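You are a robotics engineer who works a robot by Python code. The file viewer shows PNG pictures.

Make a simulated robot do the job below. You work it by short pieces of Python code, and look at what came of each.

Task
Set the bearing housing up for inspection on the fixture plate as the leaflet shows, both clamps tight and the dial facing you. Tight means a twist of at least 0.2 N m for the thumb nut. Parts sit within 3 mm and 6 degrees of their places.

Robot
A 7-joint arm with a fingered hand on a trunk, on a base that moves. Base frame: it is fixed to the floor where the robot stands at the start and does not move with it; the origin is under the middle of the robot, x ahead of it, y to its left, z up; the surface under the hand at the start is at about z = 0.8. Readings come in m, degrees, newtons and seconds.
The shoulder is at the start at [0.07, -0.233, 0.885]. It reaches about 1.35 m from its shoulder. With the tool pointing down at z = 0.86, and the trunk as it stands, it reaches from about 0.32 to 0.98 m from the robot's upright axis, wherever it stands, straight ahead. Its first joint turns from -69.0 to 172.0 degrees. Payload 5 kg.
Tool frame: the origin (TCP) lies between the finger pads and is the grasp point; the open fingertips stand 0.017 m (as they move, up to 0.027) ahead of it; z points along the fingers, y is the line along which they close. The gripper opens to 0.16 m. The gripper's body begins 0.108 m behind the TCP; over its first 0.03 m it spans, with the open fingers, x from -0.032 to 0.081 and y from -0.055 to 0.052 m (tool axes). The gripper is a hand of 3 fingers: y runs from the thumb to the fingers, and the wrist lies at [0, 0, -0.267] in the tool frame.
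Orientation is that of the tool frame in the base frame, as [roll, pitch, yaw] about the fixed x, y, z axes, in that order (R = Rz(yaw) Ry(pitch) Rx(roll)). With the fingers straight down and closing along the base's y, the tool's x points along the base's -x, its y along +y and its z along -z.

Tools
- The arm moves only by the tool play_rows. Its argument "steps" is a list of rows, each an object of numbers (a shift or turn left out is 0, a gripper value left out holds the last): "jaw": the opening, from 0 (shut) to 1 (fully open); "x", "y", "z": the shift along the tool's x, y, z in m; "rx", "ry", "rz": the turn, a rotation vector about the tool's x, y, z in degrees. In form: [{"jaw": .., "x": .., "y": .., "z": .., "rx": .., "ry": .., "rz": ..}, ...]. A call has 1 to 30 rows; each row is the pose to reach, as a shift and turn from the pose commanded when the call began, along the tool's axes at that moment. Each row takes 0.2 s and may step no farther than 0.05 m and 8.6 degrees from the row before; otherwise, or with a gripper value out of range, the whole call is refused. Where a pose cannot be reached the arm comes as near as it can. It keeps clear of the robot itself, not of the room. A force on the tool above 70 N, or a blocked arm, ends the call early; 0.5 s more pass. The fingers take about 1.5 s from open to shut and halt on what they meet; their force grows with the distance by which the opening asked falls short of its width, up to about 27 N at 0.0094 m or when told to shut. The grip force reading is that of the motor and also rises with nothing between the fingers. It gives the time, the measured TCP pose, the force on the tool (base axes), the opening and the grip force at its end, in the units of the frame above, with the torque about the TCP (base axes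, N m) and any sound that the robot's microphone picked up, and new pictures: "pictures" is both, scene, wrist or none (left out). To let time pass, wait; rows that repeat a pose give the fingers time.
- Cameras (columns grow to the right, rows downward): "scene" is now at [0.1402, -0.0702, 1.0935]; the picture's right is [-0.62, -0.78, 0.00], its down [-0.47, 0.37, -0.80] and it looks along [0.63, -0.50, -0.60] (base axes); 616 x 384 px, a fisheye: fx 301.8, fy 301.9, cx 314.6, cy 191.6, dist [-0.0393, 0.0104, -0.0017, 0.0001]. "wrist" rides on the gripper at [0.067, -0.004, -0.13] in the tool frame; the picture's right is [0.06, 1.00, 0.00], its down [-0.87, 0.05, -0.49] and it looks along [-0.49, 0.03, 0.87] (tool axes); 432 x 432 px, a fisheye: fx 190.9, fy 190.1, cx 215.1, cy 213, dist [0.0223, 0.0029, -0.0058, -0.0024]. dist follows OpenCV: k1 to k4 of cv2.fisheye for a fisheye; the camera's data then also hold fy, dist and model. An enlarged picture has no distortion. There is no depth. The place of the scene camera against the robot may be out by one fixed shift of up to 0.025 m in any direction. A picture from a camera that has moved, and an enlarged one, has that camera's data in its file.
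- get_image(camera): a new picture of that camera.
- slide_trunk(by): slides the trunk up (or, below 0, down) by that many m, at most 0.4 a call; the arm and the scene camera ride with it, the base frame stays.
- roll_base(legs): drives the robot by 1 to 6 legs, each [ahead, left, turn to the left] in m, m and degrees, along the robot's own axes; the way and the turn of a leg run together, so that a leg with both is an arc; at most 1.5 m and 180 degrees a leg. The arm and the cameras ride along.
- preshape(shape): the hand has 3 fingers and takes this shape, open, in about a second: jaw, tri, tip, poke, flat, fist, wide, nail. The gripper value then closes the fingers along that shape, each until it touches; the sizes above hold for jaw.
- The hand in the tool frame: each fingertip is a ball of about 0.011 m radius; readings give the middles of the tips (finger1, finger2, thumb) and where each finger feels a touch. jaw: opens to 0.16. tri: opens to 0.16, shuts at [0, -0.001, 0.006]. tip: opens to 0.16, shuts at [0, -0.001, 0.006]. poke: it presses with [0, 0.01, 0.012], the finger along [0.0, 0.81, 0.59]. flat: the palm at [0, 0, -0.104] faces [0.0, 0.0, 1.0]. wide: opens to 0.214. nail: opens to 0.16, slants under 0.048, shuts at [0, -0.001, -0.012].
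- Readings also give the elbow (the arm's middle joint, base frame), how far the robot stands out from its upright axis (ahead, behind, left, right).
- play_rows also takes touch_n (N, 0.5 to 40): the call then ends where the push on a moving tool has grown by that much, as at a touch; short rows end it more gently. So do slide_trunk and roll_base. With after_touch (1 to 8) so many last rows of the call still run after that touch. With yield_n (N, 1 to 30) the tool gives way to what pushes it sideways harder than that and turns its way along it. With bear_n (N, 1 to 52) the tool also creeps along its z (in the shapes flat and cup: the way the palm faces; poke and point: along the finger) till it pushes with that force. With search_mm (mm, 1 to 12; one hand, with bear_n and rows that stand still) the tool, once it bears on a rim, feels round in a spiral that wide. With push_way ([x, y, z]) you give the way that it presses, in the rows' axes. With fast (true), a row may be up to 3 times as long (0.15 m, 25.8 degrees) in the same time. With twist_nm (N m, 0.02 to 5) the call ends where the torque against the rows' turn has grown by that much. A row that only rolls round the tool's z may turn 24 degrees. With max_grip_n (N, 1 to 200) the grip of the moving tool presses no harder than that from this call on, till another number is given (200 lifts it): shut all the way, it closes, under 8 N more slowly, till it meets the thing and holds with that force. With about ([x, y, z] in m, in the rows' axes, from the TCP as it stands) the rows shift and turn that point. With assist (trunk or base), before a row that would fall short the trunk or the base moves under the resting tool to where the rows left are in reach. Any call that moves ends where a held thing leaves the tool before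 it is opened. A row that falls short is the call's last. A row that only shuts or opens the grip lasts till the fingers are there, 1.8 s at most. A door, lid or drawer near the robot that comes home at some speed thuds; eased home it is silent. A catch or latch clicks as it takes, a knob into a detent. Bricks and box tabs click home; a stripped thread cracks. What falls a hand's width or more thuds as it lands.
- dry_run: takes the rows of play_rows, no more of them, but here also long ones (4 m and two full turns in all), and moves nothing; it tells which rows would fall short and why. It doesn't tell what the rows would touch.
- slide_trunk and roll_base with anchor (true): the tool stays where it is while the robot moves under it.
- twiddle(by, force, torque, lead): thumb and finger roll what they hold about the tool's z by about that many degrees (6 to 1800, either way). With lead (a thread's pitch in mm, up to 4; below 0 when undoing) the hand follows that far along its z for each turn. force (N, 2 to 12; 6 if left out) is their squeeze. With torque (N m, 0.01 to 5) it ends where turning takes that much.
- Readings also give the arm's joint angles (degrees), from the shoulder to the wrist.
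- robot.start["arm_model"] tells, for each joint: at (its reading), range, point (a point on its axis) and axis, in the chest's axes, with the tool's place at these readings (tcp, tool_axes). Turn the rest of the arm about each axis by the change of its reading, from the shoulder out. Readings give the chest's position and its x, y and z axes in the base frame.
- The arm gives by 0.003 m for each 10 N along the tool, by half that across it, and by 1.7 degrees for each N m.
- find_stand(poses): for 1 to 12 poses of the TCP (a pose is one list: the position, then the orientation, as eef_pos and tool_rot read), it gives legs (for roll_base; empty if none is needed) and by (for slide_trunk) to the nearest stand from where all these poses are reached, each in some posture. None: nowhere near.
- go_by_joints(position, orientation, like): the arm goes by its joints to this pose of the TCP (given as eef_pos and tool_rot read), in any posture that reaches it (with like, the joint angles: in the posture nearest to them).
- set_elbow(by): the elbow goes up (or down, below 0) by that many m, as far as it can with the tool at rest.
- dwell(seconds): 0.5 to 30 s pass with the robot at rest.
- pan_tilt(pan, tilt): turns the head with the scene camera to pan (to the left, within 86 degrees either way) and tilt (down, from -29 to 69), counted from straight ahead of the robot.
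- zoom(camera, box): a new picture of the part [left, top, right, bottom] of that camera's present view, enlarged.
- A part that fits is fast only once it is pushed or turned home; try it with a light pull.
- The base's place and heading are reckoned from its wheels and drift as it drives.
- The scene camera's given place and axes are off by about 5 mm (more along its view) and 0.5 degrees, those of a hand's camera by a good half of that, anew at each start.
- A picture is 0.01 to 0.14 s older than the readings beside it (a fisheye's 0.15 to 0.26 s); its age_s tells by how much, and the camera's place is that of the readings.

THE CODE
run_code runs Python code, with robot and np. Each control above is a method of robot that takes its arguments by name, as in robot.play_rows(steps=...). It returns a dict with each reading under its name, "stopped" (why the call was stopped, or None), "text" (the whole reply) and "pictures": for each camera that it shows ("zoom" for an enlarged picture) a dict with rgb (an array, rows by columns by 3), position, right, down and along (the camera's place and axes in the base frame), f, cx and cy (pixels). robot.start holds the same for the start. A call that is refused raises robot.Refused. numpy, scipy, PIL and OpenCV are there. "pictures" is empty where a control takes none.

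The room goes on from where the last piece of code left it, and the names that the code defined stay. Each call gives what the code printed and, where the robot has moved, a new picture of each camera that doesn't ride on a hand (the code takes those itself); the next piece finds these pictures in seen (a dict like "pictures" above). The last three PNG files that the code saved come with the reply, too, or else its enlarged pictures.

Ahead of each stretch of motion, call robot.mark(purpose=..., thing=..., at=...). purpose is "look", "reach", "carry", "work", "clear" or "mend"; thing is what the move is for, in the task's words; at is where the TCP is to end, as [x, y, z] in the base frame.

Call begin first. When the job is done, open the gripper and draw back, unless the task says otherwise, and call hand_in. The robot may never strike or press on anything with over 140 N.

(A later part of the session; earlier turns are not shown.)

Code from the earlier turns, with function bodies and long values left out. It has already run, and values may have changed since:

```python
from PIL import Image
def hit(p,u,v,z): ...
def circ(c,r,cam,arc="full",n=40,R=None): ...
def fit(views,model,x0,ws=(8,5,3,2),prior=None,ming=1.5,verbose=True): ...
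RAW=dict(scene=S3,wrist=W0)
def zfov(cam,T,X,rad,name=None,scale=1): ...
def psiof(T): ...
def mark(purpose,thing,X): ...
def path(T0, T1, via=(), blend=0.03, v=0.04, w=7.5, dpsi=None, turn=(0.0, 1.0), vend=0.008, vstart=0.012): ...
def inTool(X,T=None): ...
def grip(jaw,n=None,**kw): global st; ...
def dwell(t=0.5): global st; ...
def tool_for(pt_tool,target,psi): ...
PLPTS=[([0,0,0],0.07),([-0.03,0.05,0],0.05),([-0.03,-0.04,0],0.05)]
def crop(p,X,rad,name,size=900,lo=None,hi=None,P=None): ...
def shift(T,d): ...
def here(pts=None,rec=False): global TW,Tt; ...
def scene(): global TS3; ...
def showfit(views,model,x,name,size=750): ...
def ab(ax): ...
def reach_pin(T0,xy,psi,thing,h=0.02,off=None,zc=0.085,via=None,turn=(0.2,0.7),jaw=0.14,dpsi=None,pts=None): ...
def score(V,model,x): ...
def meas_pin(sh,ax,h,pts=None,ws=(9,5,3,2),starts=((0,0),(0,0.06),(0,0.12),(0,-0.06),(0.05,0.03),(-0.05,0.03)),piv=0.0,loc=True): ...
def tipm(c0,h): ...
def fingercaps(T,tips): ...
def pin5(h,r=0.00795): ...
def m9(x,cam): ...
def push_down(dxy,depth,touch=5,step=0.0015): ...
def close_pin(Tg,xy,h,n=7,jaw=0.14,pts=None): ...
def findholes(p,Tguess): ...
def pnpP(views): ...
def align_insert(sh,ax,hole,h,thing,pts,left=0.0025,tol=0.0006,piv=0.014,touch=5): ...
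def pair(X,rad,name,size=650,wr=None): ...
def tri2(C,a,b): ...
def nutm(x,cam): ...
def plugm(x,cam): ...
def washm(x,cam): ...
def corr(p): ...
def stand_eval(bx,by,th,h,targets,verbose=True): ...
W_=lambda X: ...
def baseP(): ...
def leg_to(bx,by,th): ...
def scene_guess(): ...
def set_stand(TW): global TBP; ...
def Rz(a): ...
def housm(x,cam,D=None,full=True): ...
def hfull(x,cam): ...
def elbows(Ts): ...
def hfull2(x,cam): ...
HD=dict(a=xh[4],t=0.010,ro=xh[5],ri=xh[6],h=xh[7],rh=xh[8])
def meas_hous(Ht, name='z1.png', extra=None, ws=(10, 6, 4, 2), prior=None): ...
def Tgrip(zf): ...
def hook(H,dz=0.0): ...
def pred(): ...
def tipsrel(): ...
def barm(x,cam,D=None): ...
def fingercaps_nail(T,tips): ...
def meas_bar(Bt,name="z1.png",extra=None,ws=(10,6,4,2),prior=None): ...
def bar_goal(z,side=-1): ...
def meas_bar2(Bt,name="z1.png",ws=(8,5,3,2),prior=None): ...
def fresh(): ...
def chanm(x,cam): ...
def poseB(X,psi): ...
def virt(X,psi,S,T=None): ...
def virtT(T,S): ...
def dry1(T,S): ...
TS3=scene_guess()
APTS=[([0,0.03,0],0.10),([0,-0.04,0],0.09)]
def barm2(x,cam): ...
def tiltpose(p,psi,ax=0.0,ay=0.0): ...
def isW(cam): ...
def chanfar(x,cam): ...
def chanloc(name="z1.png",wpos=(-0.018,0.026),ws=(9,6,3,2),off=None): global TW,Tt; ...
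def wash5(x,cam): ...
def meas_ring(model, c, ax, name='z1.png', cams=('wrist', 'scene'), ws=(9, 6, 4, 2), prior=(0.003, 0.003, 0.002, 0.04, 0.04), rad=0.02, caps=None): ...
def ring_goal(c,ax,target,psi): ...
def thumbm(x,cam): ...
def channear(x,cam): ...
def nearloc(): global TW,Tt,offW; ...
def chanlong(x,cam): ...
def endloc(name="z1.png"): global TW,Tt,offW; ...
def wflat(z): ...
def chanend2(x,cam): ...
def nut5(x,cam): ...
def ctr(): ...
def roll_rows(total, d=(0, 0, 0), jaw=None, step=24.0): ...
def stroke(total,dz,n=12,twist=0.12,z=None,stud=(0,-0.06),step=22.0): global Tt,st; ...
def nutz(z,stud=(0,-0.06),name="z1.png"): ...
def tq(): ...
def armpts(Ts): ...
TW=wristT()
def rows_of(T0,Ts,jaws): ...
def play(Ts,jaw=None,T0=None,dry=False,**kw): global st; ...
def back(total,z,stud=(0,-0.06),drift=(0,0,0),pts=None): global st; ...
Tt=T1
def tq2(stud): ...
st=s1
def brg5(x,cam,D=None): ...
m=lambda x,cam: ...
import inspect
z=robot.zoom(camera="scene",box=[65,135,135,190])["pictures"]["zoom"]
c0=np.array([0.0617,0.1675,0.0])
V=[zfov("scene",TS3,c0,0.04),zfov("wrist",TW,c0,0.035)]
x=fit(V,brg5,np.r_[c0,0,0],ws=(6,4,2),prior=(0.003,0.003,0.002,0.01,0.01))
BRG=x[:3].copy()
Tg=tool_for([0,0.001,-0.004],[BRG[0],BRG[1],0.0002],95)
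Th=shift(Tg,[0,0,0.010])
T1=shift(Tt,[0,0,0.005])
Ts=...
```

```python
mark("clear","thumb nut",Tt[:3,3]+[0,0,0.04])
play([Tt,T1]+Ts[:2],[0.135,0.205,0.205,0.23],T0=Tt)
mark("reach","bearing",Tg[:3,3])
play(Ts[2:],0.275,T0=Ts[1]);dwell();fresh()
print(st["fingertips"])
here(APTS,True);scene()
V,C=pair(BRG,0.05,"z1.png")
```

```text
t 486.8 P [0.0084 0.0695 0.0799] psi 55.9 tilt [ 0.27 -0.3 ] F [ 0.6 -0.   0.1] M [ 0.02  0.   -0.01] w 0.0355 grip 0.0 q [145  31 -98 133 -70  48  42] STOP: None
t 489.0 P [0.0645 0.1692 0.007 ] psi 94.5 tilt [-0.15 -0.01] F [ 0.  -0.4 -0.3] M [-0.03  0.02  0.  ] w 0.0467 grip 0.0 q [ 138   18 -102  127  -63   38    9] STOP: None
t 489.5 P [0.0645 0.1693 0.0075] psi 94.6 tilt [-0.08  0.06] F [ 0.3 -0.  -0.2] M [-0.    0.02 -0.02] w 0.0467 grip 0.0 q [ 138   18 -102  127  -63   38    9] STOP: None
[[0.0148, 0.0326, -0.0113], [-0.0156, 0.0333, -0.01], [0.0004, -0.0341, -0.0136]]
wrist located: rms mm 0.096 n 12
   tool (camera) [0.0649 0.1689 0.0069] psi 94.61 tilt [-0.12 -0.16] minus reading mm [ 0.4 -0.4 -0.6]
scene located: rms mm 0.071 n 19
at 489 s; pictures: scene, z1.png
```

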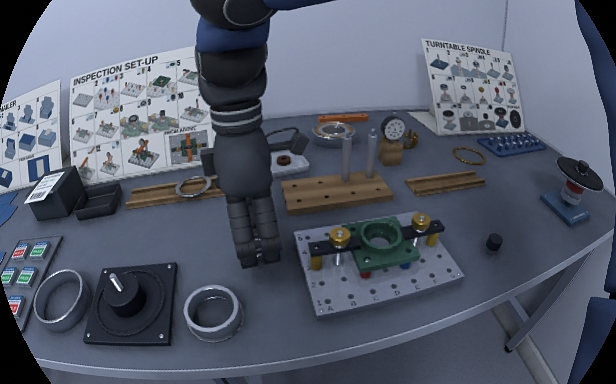

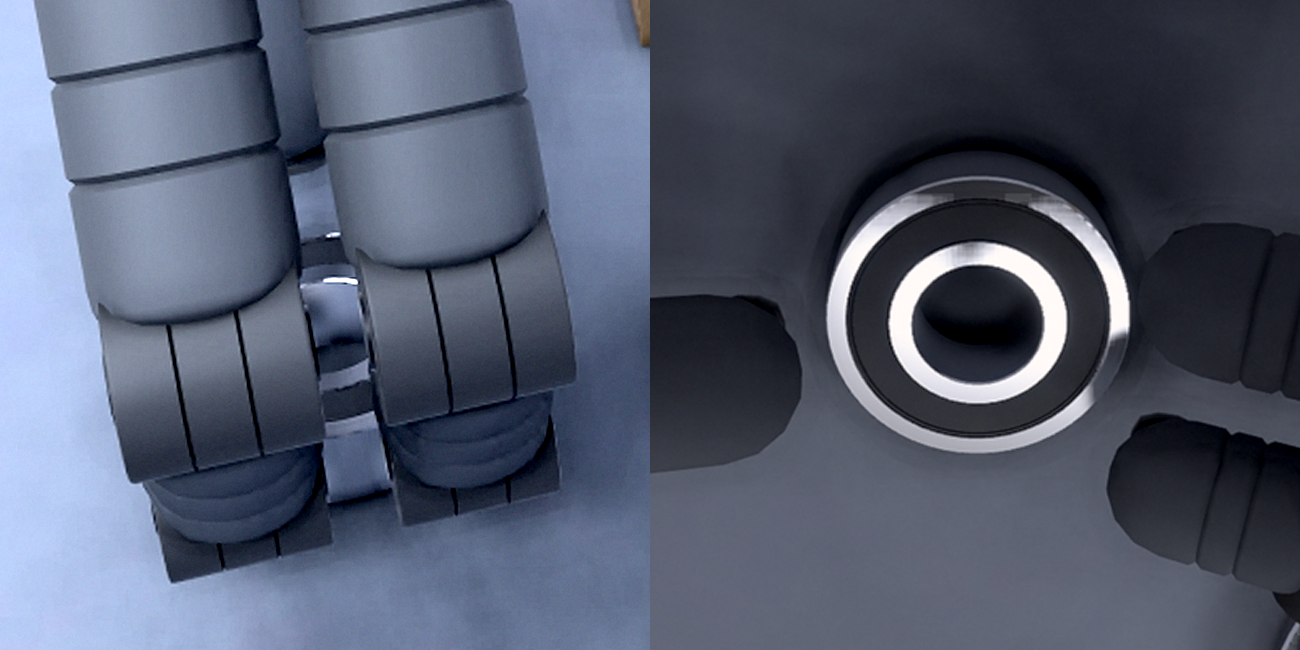

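```python
Tg=tool_for([0,0.0005,-0.004],[BRG[0],BRG[1],0.0],94.6)
d=Tg[:3,3]-Tt[:3,3];print(d)
Ts=[shift(Tt,[d[0],d[1],d[2]*0.35]),shift(Tt,[d[0],d[1],d[2]*0.7]),shift(Tt,[d[0],d[1],d[2]*0.9]),shift(Tt,d)]
play(Ts,T0=Tt,touch_n=4);dwell();fresh();print(st["fingertips"])
here(APTS,True);scene()
c,ax=meas_ring(brg5,inTool(BRG),np.array([0,0,-1.]),cams=("wrist",),rad=0.04,prior=(0.001,0.001,0.0003,0.005,0.005))
```

```text
[-0.0026 -0.0014 -0.0109]
t 490.7 P [ 0.0633  0.1694 -0.0031] psi 94.7 tilt [-0.06  0.07] F [ 0.6 -0.5 -0.1] M [0.04 0.02 0.02] w 0.0467 grip 0.1 q [ 138   18 -102  128  -63   37   10] STOP: None
t 491.2 P [ 0.0633  0.1695 -0.0031] psi 94.7 tilt [-0.05  0.07] F [-0.3 -0.3 -0. ] M [-0.03  0.    0.  ] w 0.0467 grip 0.0 q [ 138   18 -102  128  -63   37   10] STOP: None
[[0.0148, 0.0326, -0.0113], [-0.0156, 0.0333, -0.01], [0.0004, -0.0341, -0.0136]]
wrist located: rms mm 0.074 n 12
   tool (camera) [ 0.0626  0.1685 -0.004 ] psi 94.60 tilt [-0.07 -0.12] minus reading mm [-0.7 -0.9 -0.8]
scene located: rms mm 0.073 n 19
  fit inl 0.83 med 0.23 [ 0.0617  0.1674 -0.0003  0.0011  0.0042]
top centre in P [ 0.0617  0.1674 -0.0003] tilt [0.1 0.2] in tool [ 0.0011  0.001  -0.0037] [-0.0021  0.     -1.    ]
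at 491 s; pictures: scene, z1.png
```

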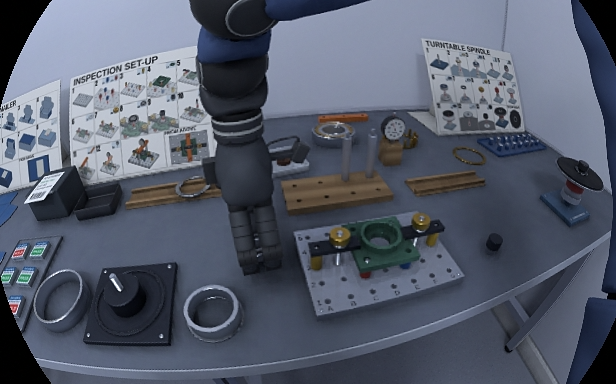

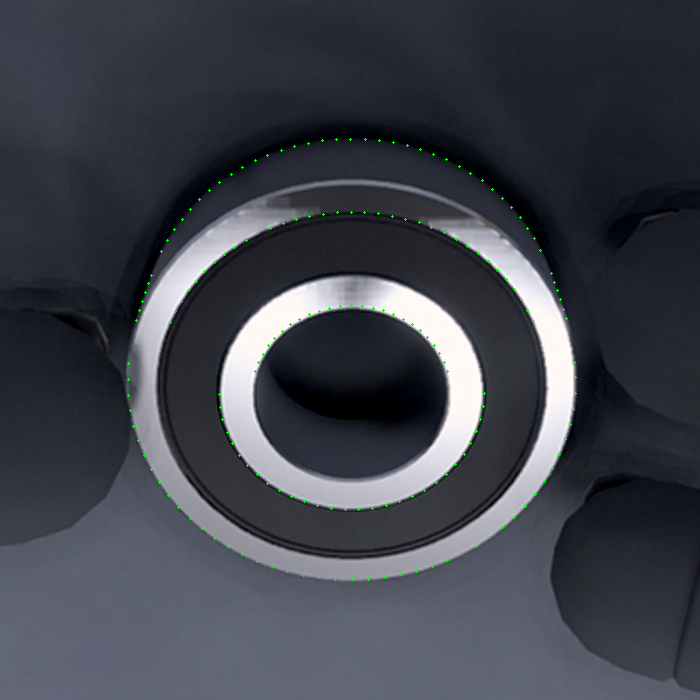

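```python
grip(0,10);fresh();here(APTS,True)
c,ax=meas_ring(brg5,c,ax,cams=("wrist",),rad=0.04,prior=(0.002,0.002,0.001,0.02,0.02))
```

```text
t 492.4 P [ 0.0632  0.1695 -0.0027] psi 94.6 tilt [0.   0.06] F [-0.2  0.5  1.4] M [-0.03 -0.06  0.03] w 0.0346 grip 9.5 q [ 138   18 -102  128  -63   37   10] STOP: None
    ['touch: [[0.0085, 0.0216, -0.0009], [-0.0091, 0.0204, -0.0013], [0.0004, -0.0234, -0.0033]]']
   tips [[0.0144, 0.0281, -0.0112], [-0.0152, 0.0272, -0.0108], [-0.0005, -0.032, -0.0126]]
wrist located: rms mm 0.060 n 12
   tool (camera) [ 0.0624  0.1686 -0.0034] psi 94.60 tilt [-0.03 -0.09] minus reading mm [-0.9 -0.9 -0.7]
  fit inl 0.73 med 0.26 [ 0.0616  0.1674 -0.0002  0.0011  0.005 ]
top centre in P [ 0.0616  0.1674 -0.0002] tilt [0.1 0.3] in tool [ 0.0012  0.0008 -0.0032] [-0.0033 -0.0007 -1.    ]
at 492 s; pictures: scene, z1.png
```

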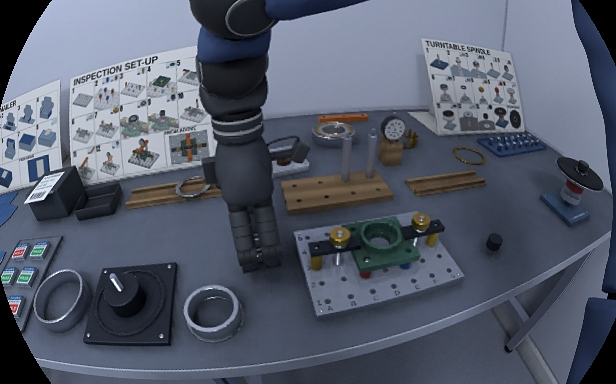

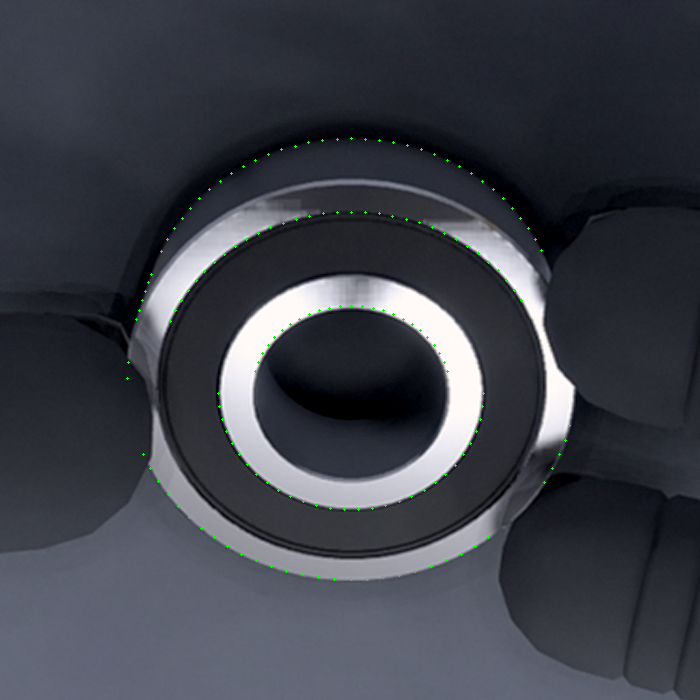

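```python
HC=np.array([0.0005,0.0004,0.042])
mark("carry","bearing",[HC[0],HC[1],0.043])
Ts=[shift(Tt,[0,0,z]) for z in [0.0006,0.0012,0.0018,0.0024,0.003,0.0038,0.005,0.007,0.010]]
play(Ts,0,T0=Tt);dwell();fresh();print(st["fingertips"]);here(APTS,True);scene()
c,ax=meas_ring(brg5,c,ax,cams=("wrist",),rad=0.04,prior=(0.002,0.002,0.002,0.04,0.04))
```

```text
t 494.6 P [0.0607 0.1682 0.0063] psi 94.6 tilt [-0.05  0.14] F [-0.5 -0.1 -1.2] M [ 0.    0.01 -0.02] w 0.0343 grip 10.0 q [ 138   18 -102  128  -63   38   10] STOP: None
    ['touch: [[0.009, 0.0207, -0.001], [-0.0091, 0.0209, -0.0015], [-0.0003, -0.0237, -0.002]]']
t 495.1 P [0.0608 0.1684 0.0062] psi 94.6 tilt [-0.05  0.14] F [ 0.2  0.2 -1.1] M [-0.01  0.03  0.  ] w 0.0343 grip 9.9 q [ 138   18 -102  128  -63   38   10] STOP: None
    ['touch: [[0.0099, 0.0214, -0.0012], [-0.0092, 0.0208, -0.0006], [0.0006, -0.0242, -0.0015]]']
[[0.0144, 0.0281, -0.0112], [-0.0149, 0.0266, -0.0121], [-0.0005, -0.032, -0.0126]]
wrist located: rms mm 0.089 n 11
   tool (camera) [0.0615 0.1669 0.0055] psi 94.59 tilt [-0.11 -0.05] minus reading mm [ 0.7 -1.5 -0.7]
scene located: rms mm 0.072 n 19
  fit inl 0.74 med 0.27 [ 0.0611  0.1656  0.0083  0.0157 -0.013 ]
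top centre in P [0.0611 0.1656 0.0083] tilt [ 0.9 -0.7] in tool [ 0.0013  0.0005 -0.0028] [ 0.0148 -0.0127 -0.9998]
at 495 s; pictures: scene, z1.png
```

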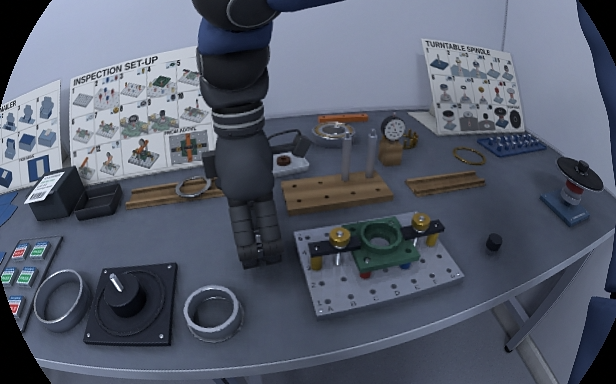

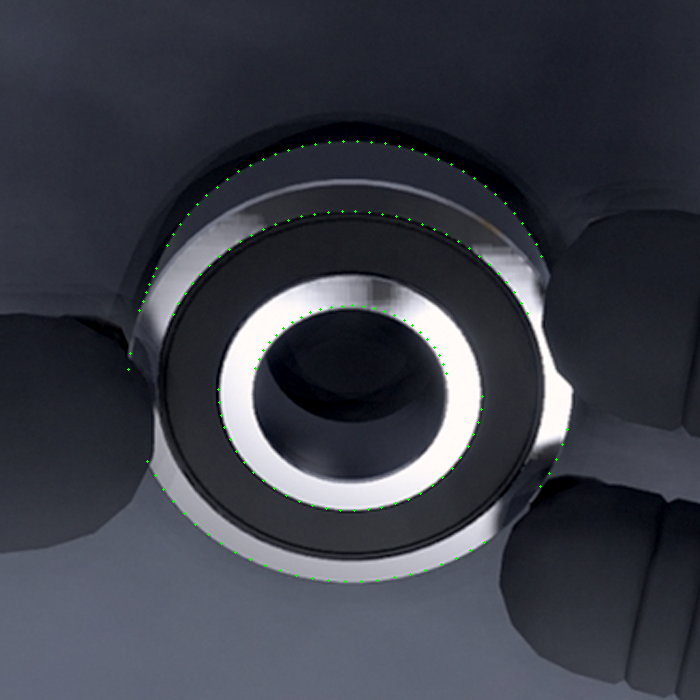

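```python
V,C=pair(np.array([0,0,0.04]),0.045,"z1.png")
```

```text
at 495 s; pictures: z1.png
```

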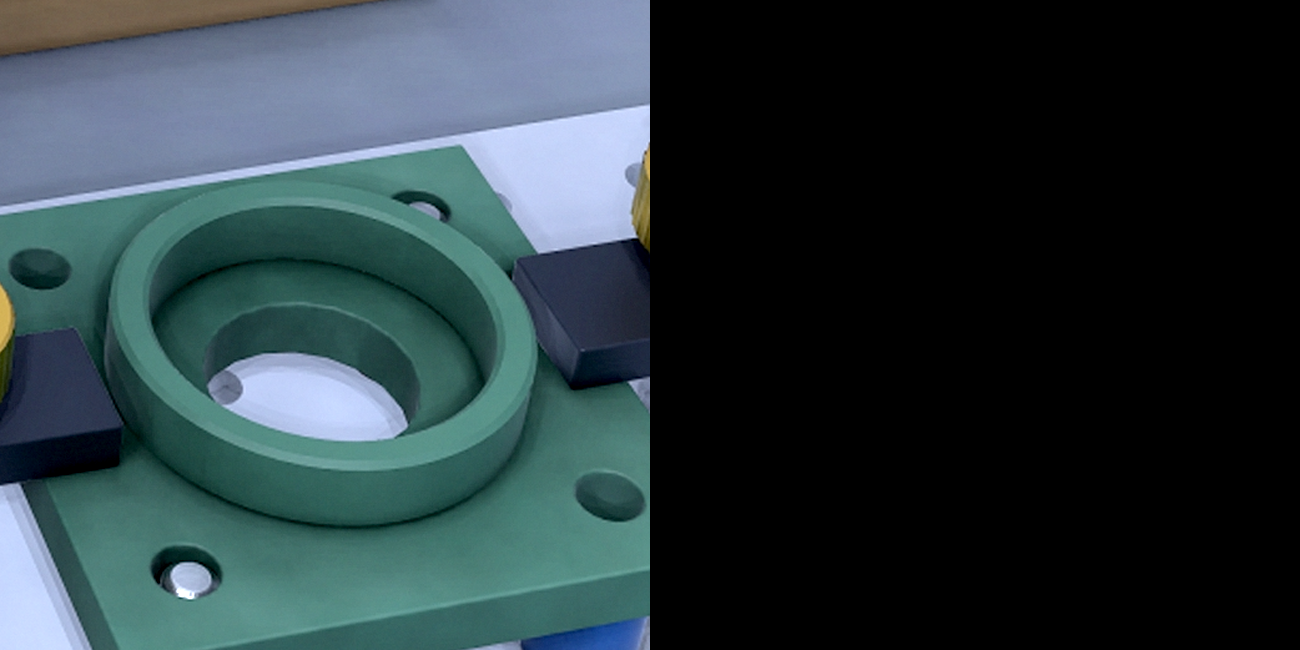

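```python
print(HD)
Vs=[zfov("scene",TS3,[0,0,0.03],0.065)]
xh=fit(Vs,housm,np.r_[0.0005,0.0004,0.020,0,0,0],ws=(5,3,2),prior=(0.002,0.002,0.0001,0.02,0.002,0.002));showfit(Vs,housm,xh,"z2.png",700)
Tg=ring_goal(c,ax,[HC[0],HC[1],0.042+0.014+0.004],90)
p0=Tt[:3,3]
Ts=path(Tt,Tg,via=[[p0[0],p0[1],0.082],[Tg[0,3],Tg[1,3],0.082]],blend=0.022,v=0.025,turn=(0.2,0.8),vstart=0.004,vend=0.003)
for T in Ts: print(T[:3,3].round(4),end=" ")
play(Ts,0,T0=Tt);dwell();fresh();print(st["fingertips"]);here(PLPTS,True);scene()
c,ax=meas_ring(brg5,c,ax,rad=0.04,prior=(0.002,0.002,0.002,0.04,0.04))
```

```text
{'a': np.float64(0.042783811803945006), 't': 0.01, 'ro': np.float64(0.028108936951038128), 'ri': np.float64(0.023641863559556657), 'h': np.float64(0.02112236329816335), 'rh': np.float64(0.004516105380379994)}
  fit inl 0.70 med 0.37 [-0.0002  0.001   0.0205 -0.0078 -0.0001 -0.0016]
[0.0615 0.1669 0.0153] [0.0615 0.1669 0.0357] [0.0615 0.1669 0.0595] [0.0581 0.1576 0.0796] [0.0501 0.1356 0.082 ] [0.0419 0.1133 0.082 ] [0.0337 0.091  0.082 ] [0.0256 0.0687 0.082 ] [0.0174 0.0464 0.082 ] [0.0093 0.0241 0.082 ] [0.0021 0.0044 0.077 ] [0.0011 0.0017 0.0634] [0.0011 0.0017 0.0572] t 498.4 P [0.0011 0.0029 0.0583] psi 89.9 tilt [ 0.87 -0.73] F [ 0.6 -0.2 -1.5] M [-0.06  0.01 -0.03] w 0.0341 grip 10.0 q [ 148   37 -104  137  -71   46    2] STOP: None
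    ['touch: [[0.0087, 0.0204, -0.0012], [-0.0086, 0.0199, -0.0008], [0.0002, -0.0246, -0.0022]]']
t 498.9 P [0.0012 0.003  0.0583] psi 89.9 tilt [ 0.87 -0.73] F [-0.  -0.  -0.9] M [ 0.03 -0.   -0.02] w 0.0341 grip 10.2 q [ 148   37 -104  137  -71   46    2] STOP: None
    ['touch: [[0.0089, 0.0208, -0.0009], [-0.0091, 0.0198, -0.0012], [0.0003, -0.0244, -0.0021]]']
[[0.015, 0.0269, -0.0105], [-0.0149, 0.0266, -0.0121], [-0.0005, -0.032, -0.0126]]
wrist located: rms mm 0.016 n 11
   tool (camera) [0.0014 0.002  0.0561] psi 89.88 tilt [ 0.83 -0.67] minus reading mm [ 0.2 -1.  -2.2]
scene located: rms mm 0.054 n 21
  fit inl 0.57 med 0.37 [0.0011 0.0009 0.0589 0.0028 0.0124]
top centre in P [0.0011 0.0009 0.0589] tilt [0.2 0.7] in tool [ 0.0012  0.0002 -0.0027] [-0.0007 -0.0173 -0.9998]
at 499 s; pictures: scene, z2.png, z1.png
```

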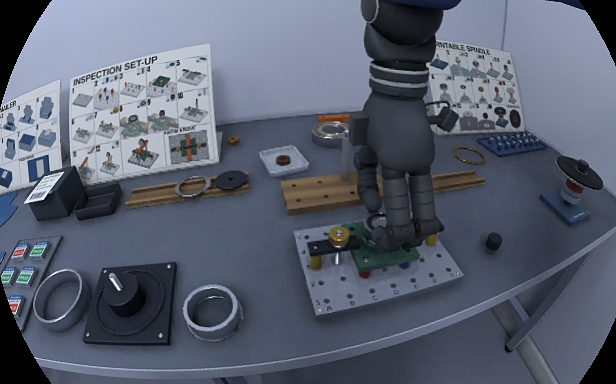

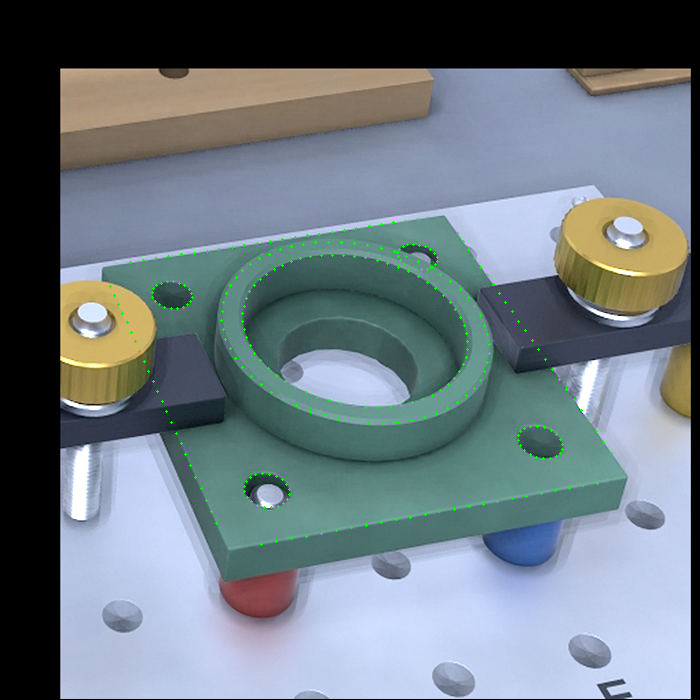

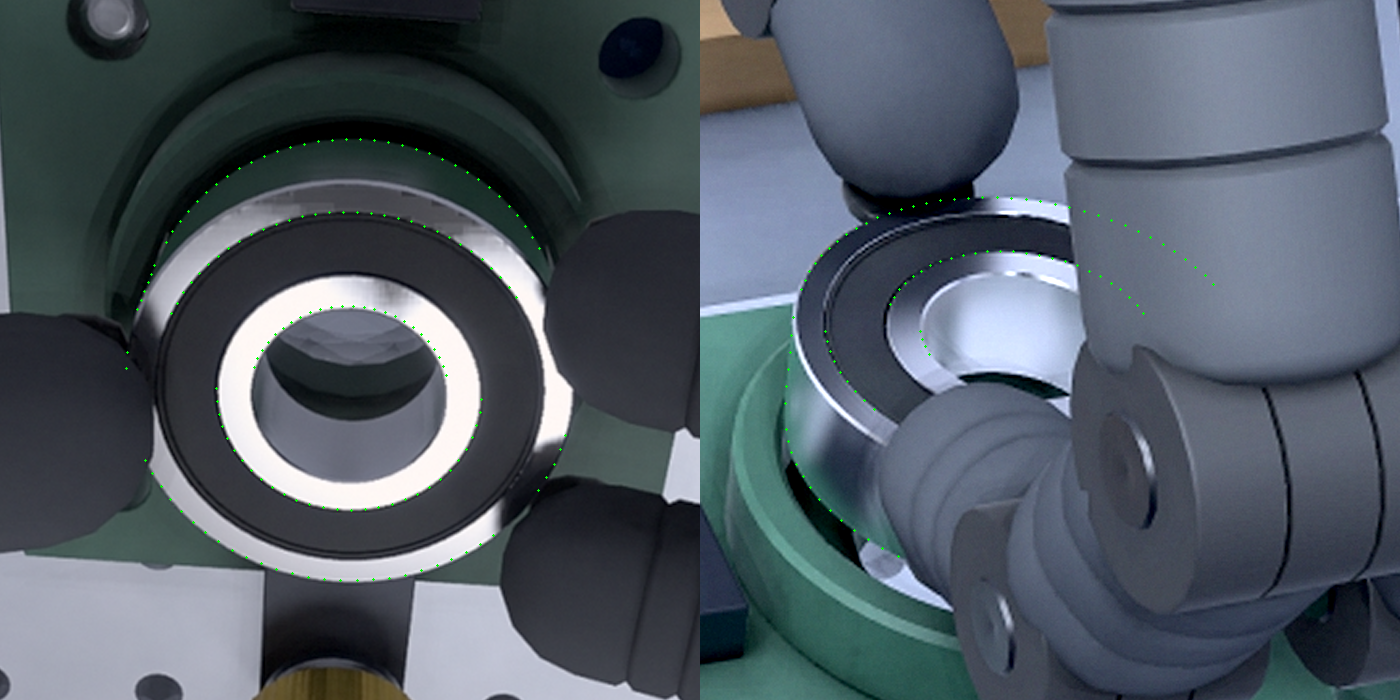

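```python
mark("work","bearing",[0.0003,0.0017,0.044])
n=9;dxy=np.array([-0.0008,-0.0003])
Ts=[shift(Tt,[dxy[0],dxy[1],-0.0122*k/n]) for k in range(0,n+1)]
play(Ts,0,T0=Tt,touch_n=4);dwell();fresh();print(st["fingertips"]);here(PLPTS,True);scene()
c,ax=meas_ring(brg5,c,ax,rad=0.04,prior=(0.002,0.002,0.002,0.04,0.04))
```

```text
t 501.0 P [-0.001   0.0026  0.0534] psi 90.0 tilt [ 0.81 -0.87] F [ 0.  -0.7 -1. ] M [-0.01  0.01 -0.03] w 0.0341 grip 10.4 q [ 148   37 -104  138  -71   45    3] STOP: stopped in row 8: the force on the tool changed by as much as was asked; the commanded pose now lies on the row's line, as far along as the tool got
    ['touch: [[0.0089, 0.0211, -0.0027], [-0.01, 0.0202, -0.0013], [0.0003, -0.0249, -0.002]]']
t 501.5 P [-0.001   0.0026  0.0535] psi 90.0 tilt [ 0.82 -0.87] F [ 0.2  0.4 -1.2] M [-0.03  0.    0.01] w 0.0341 grip 10.2 q [ 148   37 -104  138  -71   45    3] STOP: None
    ['touch: [[0.009, 0.0209, -0.0027], [-0.0089, 0.0202, -0.0024], [0.0, -0.0254, -0.0019]]']
[[0.0138, 0.0268, -0.0123], [-0.0147, 0.0265, -0.0107], [-0.0005, -0.032, -0.0126]]
wrist located: rms mm 0.029 n 11
   tool (camera) [0.     0.0017 0.0523] psi 89.89 tilt [ 0.77 -0.78] minus reading mm [ 1.  -0.9 -1.3]
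scene located: rms mm 0.016 n 17
  fit inl 0.56 med 0.34 [-0.      0.0005  0.0554  0.0341  0.0052]
top centre in P [-0.      0.0005  0.0554] tilt [2.  0.3] in tool [ 0.0013  0.     -0.0031] [ 0.0083 -0.0476 -0.9988]
at 501 s; pictures: scene, z1.png
```

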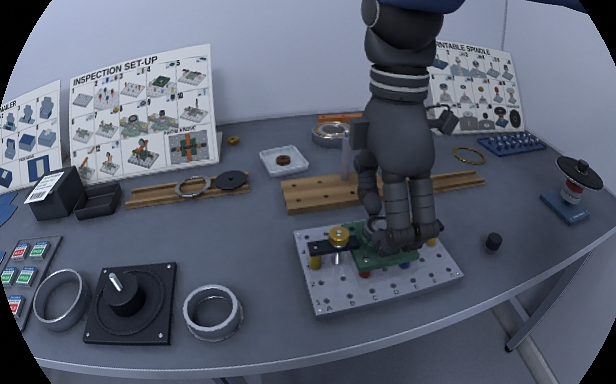

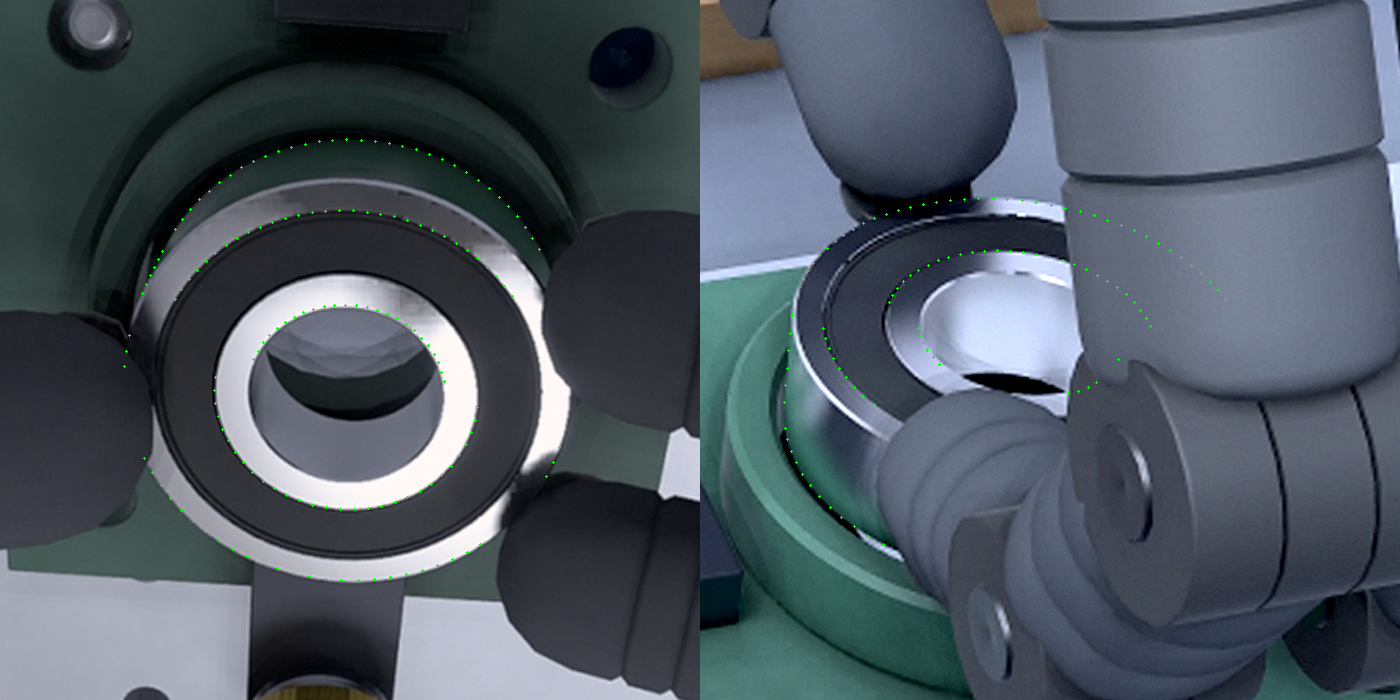

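```python
Vw=zfov("wrist",TW,[0,0,0.03],0.062)
def hous2(x,cam):
    R=Rz(x[3]);c=np.array([x[0],x[1],x[2]]);L=[]
    for sx,sy in ((1,1),(1,-1),(-1,1),(-1,-1)): L.append(circ(c+R@[0.03*sx,0.03*sy,0],0.0045,cam,"full",n=30))
    return L
for V in ([Vw],Vs,[Vw]+Vs):
    x=fit(V,hous2,np.r_[0.0003,0.0005,0.030,-0.005],ws=(5,3,2),prior=(0.002,0.002,0.00002 if len(V)==1 else 0.002,0.02))
showfit(V,hous2,x,"z1.png",750)
```

```text
fit inl 0.57 med 0.45 [ 0.0006  0.0003  0.03   -0.0049]
  fit inl 0.90 med 0.20 [ 0.0003  0.0007  0.03   -0.0084]
  fit inl 0.72 med 0.28 [ 0.0005  0.0005  0.0297 -0.0081]
at 501 s; pictures: z1.png
```

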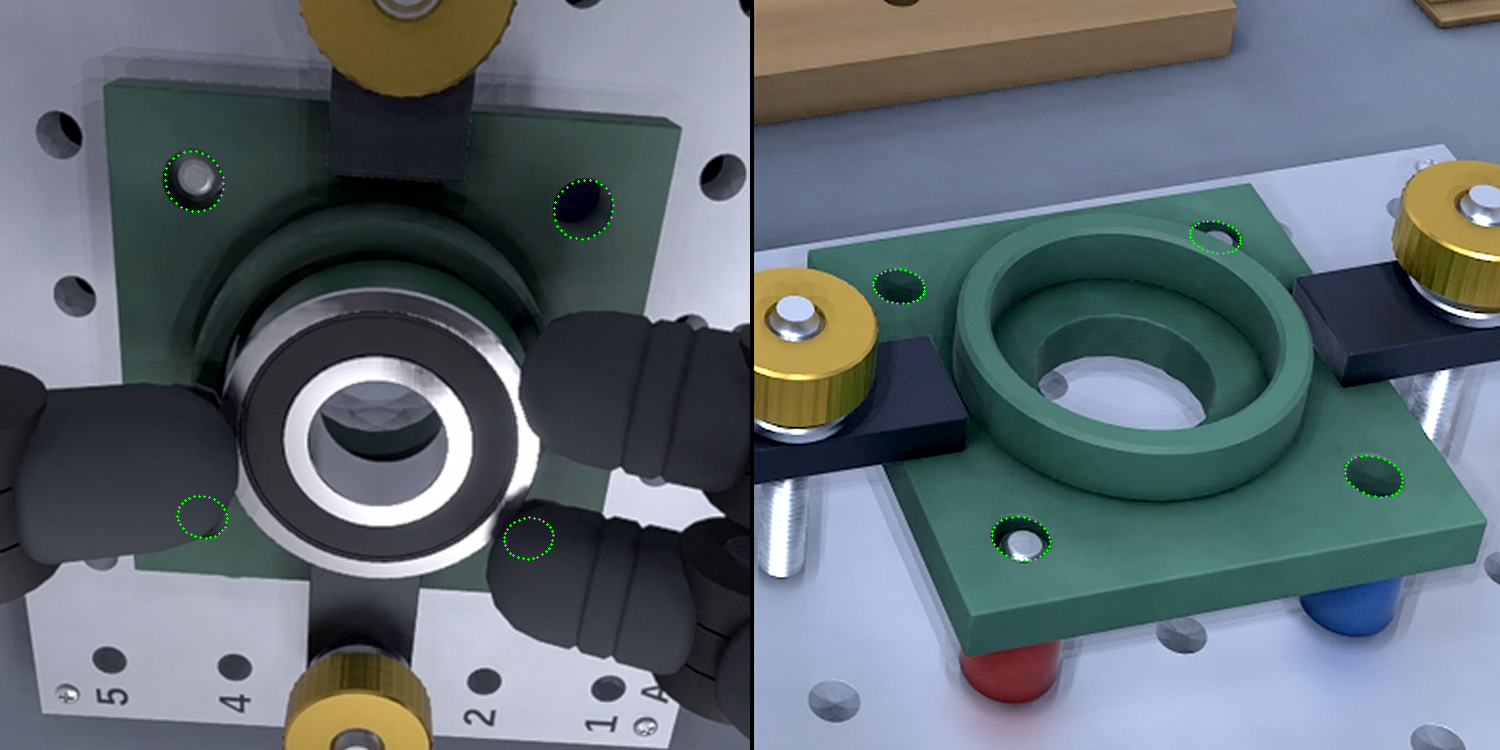

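```python
HC=np.array([0.0005,0.0005,0.042])
Tg=ring_goal(c,ax,[HC[0],HC[1],0.0552],90)
print(Tg[:3,3]-Tt[:3,3],np.degrees(Tg[:2,2]))
play([Tg],0,T0=Tt,touch_n=5);dwell();fresh();print(st["fingertips"]);here(PLPTS,True);scene()
c,ax=meas_ring(brg5,c,ax,rad=0.04,prior=(0.002,0.002,0.002,0.04,0.04))
```

```text
[ 0.0006  0.0001 -0.0002] [ 2.7249 -0.4736]
t 502.2 P [0.0012 0.002  0.0513] psi 90.4 tilt [ 2.61 -0.41] F [-0.4  0.6 -0.8] M [0.03 0.01 0.03] w 0.0341 grip 9.9 q [ 148   38 -104  138  -70   44    3] STOP: None
    ['touch: [[0.0087, 0.0211, -0.0022], [-0.0093, 0.0201, -0.0016], [0.0001, -0.024, -0.0018]]']
t 502.7 P [0.0011 0.0032 0.0536] psi 90.4 tilt [ 2.71 -0.38] F [ 0.2  0.3 -1. ] M [ 0.06 -0.01 -0.01] w 0.0341 grip 10.2 q [ 148   38 -104  138  -70   44    3] STOP: None
    ['touch: [[0.0092, 0.021, -0.0021], [-0.0094, 0.0205, -0.0005], [0.0002, -0.0247, -0.0025]]']
[[0.0146, 0.0282, -0.012], [-0.0147, 0.0265, -0.0107], [-0.0005, -0.032, -0.0126]]
wrist located: rms mm 0.026 n 12
   tool (camera) [0.001  0.0014 0.0516] psi 90.31 tilt [ 2.7  -0.33] minus reading mm [-0.  -1.9 -2. ]
scene located: rms mm 0.021 n 19
  fit inl 0.61 med 0.39 [ 0.0004  0.0001  0.055  -0.0138  0.005 ]
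top centre in P [0.0004 0.0001 0.055 ] tilt [-0.8  0.3] in tool [ 0.0013  0.0005 -0.0034] [ 0.0009 -0.0333 -0.9994]
at 503 s; pictures: scene, z1.png
```

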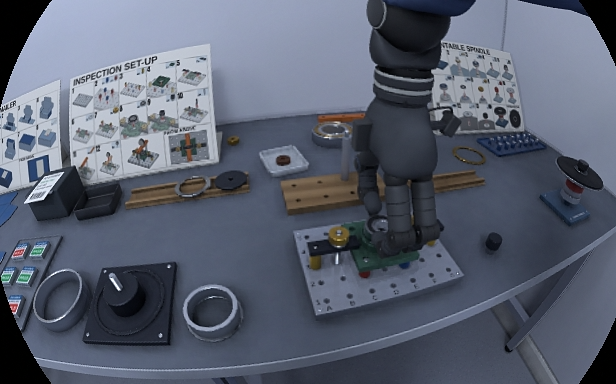

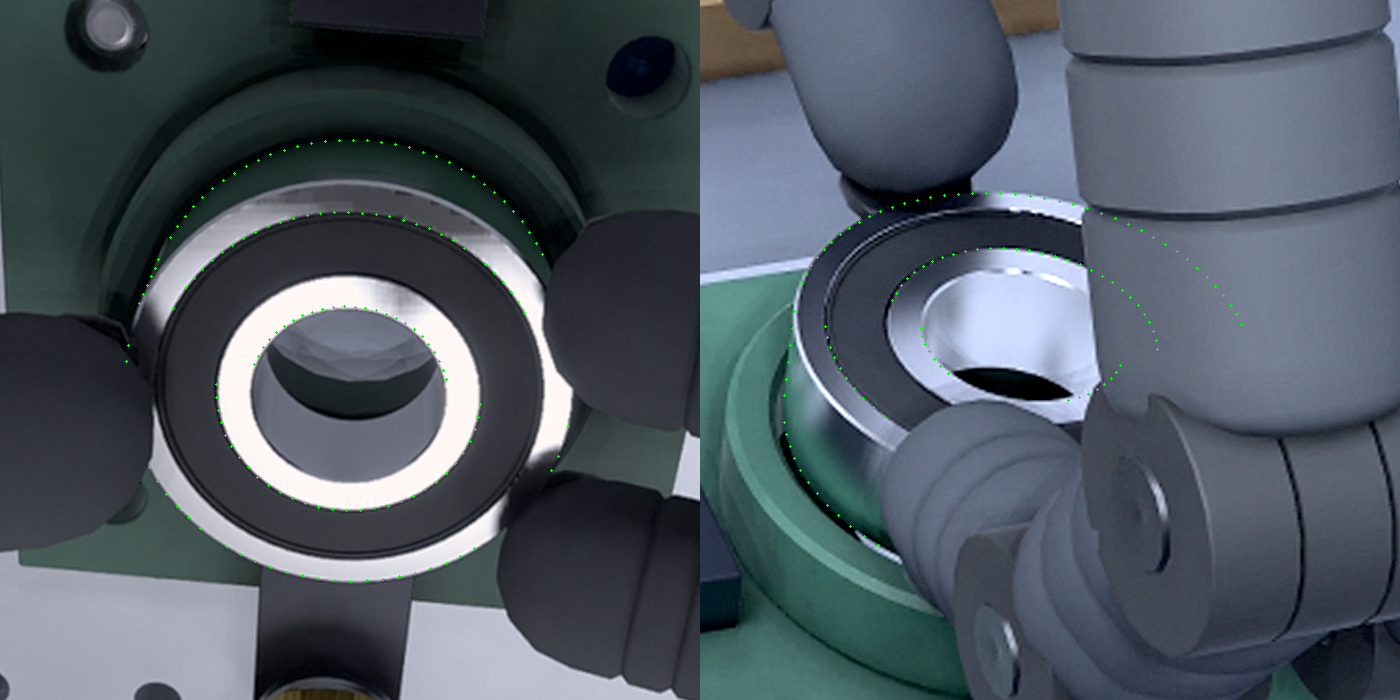

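```python
n=6;dxy=np.array([0.0001,0.0002])
Ts=[shift(Tt,[dxy[0],dxy[1],-0.0068*k/n]) for k in range(1,n+1)]
play(Ts,0,T0=Tt,touch_n=7);dwell();fresh();print(st["fingertips"]);here(PLPTS,True);scene()
c,ax=meas_ring(brg5,c,ax,rad=0.04,prior=(0.002,0.002,0.002,0.04,0.04))
```

```text
t 504.2 P [-0.0003  0.0024  0.046 ] psi 90.3 tilt [ 2.62 -0.36] F [-0.   0.4  0. ] M [-0.02 -0.04  0.01] w 0.0339 grip 9.8 q [ 147   38 -104  139  -70   43    4] STOP: None
    ['touch: [[0.009, 0.0213, -0.0017], [-0.0094, 0.0211, -0.0007], [-0.0002, -0.0238, -0.0014]]']
t 504.8 P [-0.0006  0.0024  0.0457] psi 90.3 tilt [ 2.64 -0.36] F [ 2.4 -1.6 -0.2] M [0.02 0.   0.03] w 0.0339 grip 9.8 q [ 147   38 -104  139  -70   43    4] STOP: None
    ['touch: [[0.009, 0.0204, -0.0016], [-0.0085, 0.0196, -0.0014], [-0.0001, -0.0248, -0.0018]]']
[[0.0154, 0.027, -0.0125], [-0.0147, 0.0265, -0.0107], [-0.0005, -0.032, -0.0126]]
wrist located: rms mm 0.029 n 13
   tool (camera) [0.0009 0.0019 0.0445] psi 90.28 tilt [ 2.72 -0.3 ] minus reading mm [ 1.5 -0.5 -1.2]
scene located: rms mm 0.051 n 20
  fit inl 0.52 med 0.54 [ 0.0004  0.0006  0.048  -0.0191  0.01  ]
top centre in P [0.0004 0.0006 0.048 ] tilt [-1.1  0.6] in tool [ 0.0013  0.0004 -0.0036] [-0.0046 -0.0284 -0.9996]
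at 505 s; pictures: scene, z1.png
```

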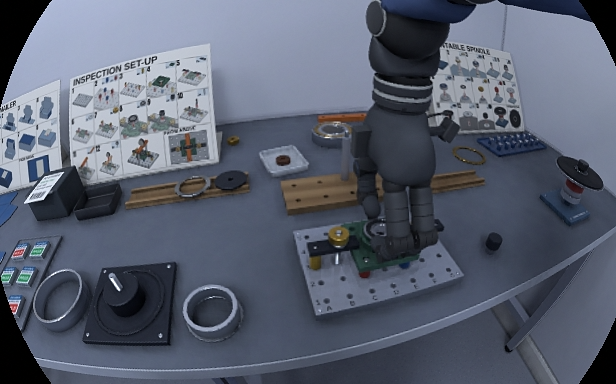

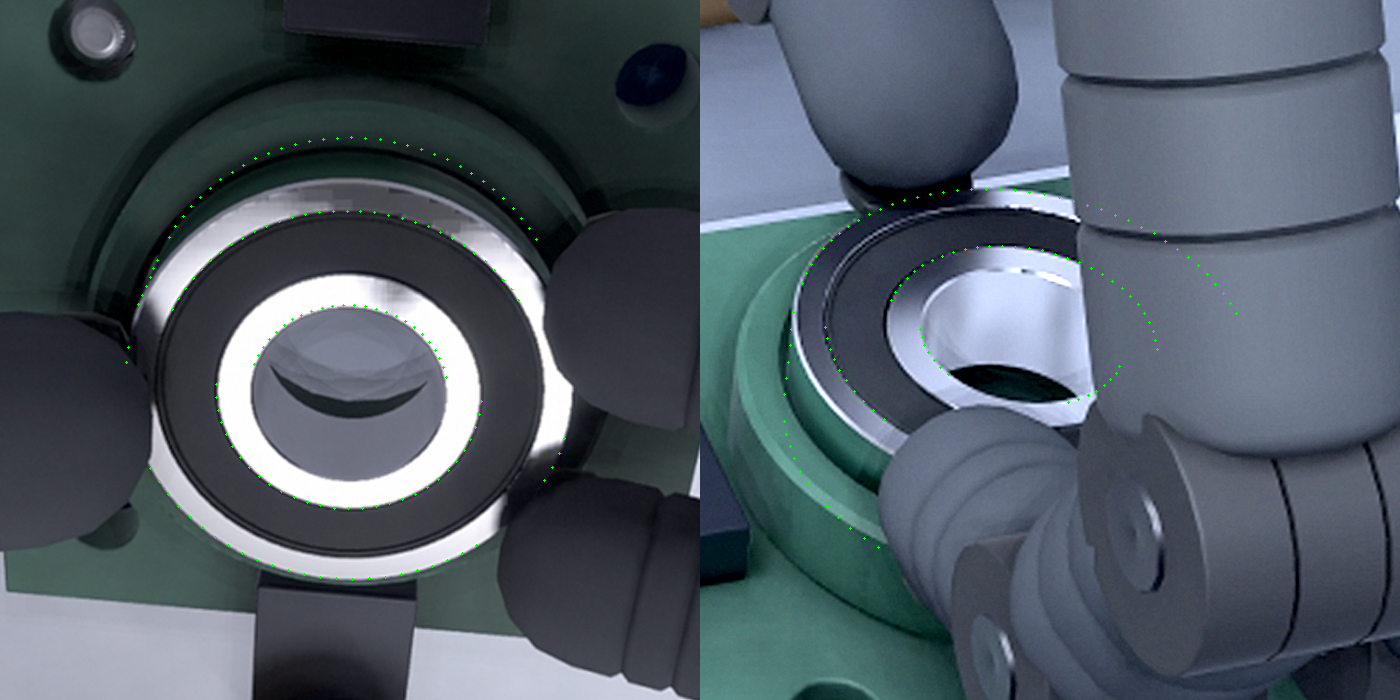

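```python
mark("clear","bearing",Tt[:3,3]+[0,0,0.003])
play([Tt,shift(Tt,[0,0,0.003])],[0.26,0.26],T0=Tt);dwell();fresh();print(st["fingertips"]);here(PLPTS,True);scene()
def brgtop(x,cam): return brg5(x,cam)[:4]
c,ax=meas_ring(brgtop,inTool([0.0005,0.0005,0.043]),Tt[:3,:3].T@[0,0,1.],rad=0.04,prior=(0.001,0.001,0.004,0.02,0.02),ws=(14,9,6,4,2))
```

```text
t 506.1 P [0.0011 0.0032 0.0476] psi 90.5 tilt [ 2.55 -0.42] F [ 0.6 -0.2 -0.3] M [-0.01  0.04  0.01] w 0.0409 grip 0.1 q [ 147   38 -104  139  -70   43    4] STOP: None
t 506.7 P [0.0013 0.0032 0.0476] psi 90.5 tilt [ 2.56 -0.42] F [-0.1 -0.2  0. ] M [-0.    0.04  0.03] w 0.0409 grip 0.0 q [ 147   38 -104  139  -70   43    4] STOP: None
[[0.0143, 0.0306, -0.0114], [-0.0152, 0.0324, -0.0108], [0.0005, -0.0335, -0.0131]]
wrist located: rms mm 0.020 n 13
   tool (camera) [0.001  0.0022 0.0469] psi 90.32 tilt [ 2.64 -0.29] minus reading mm [-0.3 -1.  -0.7]
scene located: rms mm 0.035 n 20
  fit inl 0.64 med 0.38 [ 0.0009  0.0004  0.0436 -0.0036 -0.0041]
top centre in P [0.0009 0.0004 0.0436] tilt [-0.2 -0.2] in tool [0.0017 0.0002 0.0033] [ 0.0094 -0.0425 -0.9991]
at 507 s; pictures: scene, z1.png
```

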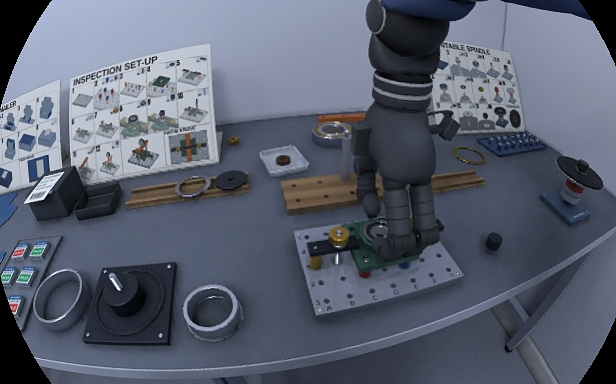

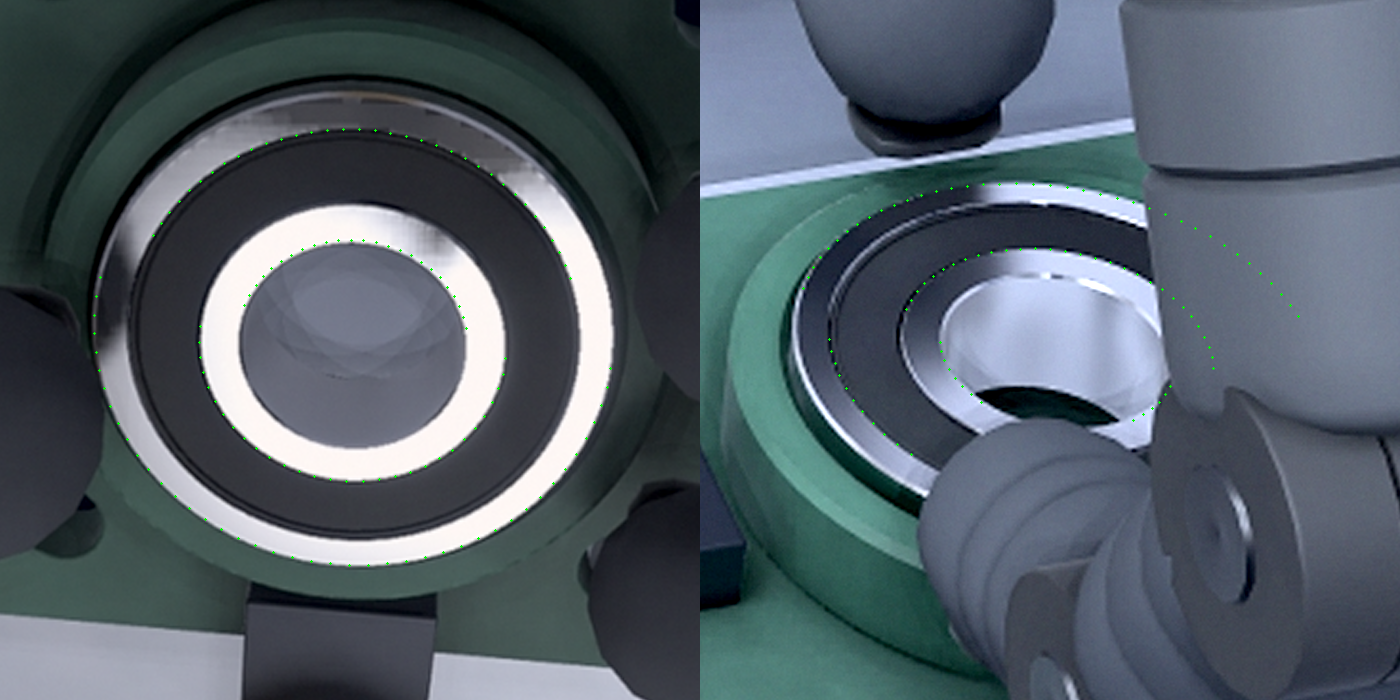

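```python
def floorm(x,cam):
    c=np.array([0.0004,0.0006,x[0]]);d=cam-c;a0=np.arctan2(d[1],d[0])
    def arc(r,h,n): 
        a=a0+np.pi+np.linspace(-h,h,n);return c+r*np.c_[np.cos(a),np.sin(a),0*a],np.c_[-np.sin(a),np.cos(a),0*a]
    return [arc(x[1],1.1,50),arc(x[2],1.5,50)]
x=fit(Vs,floorm,np.array([0.030,0.024,0.015]),ws=(8,5,3,2));showfit(Vs,floorm,x,"z1.png",800)
```

```text
fit inl 0.92 med 0.29 [0.0297 0.025  0.0149]
at 507 s; pictures: z1.png
```

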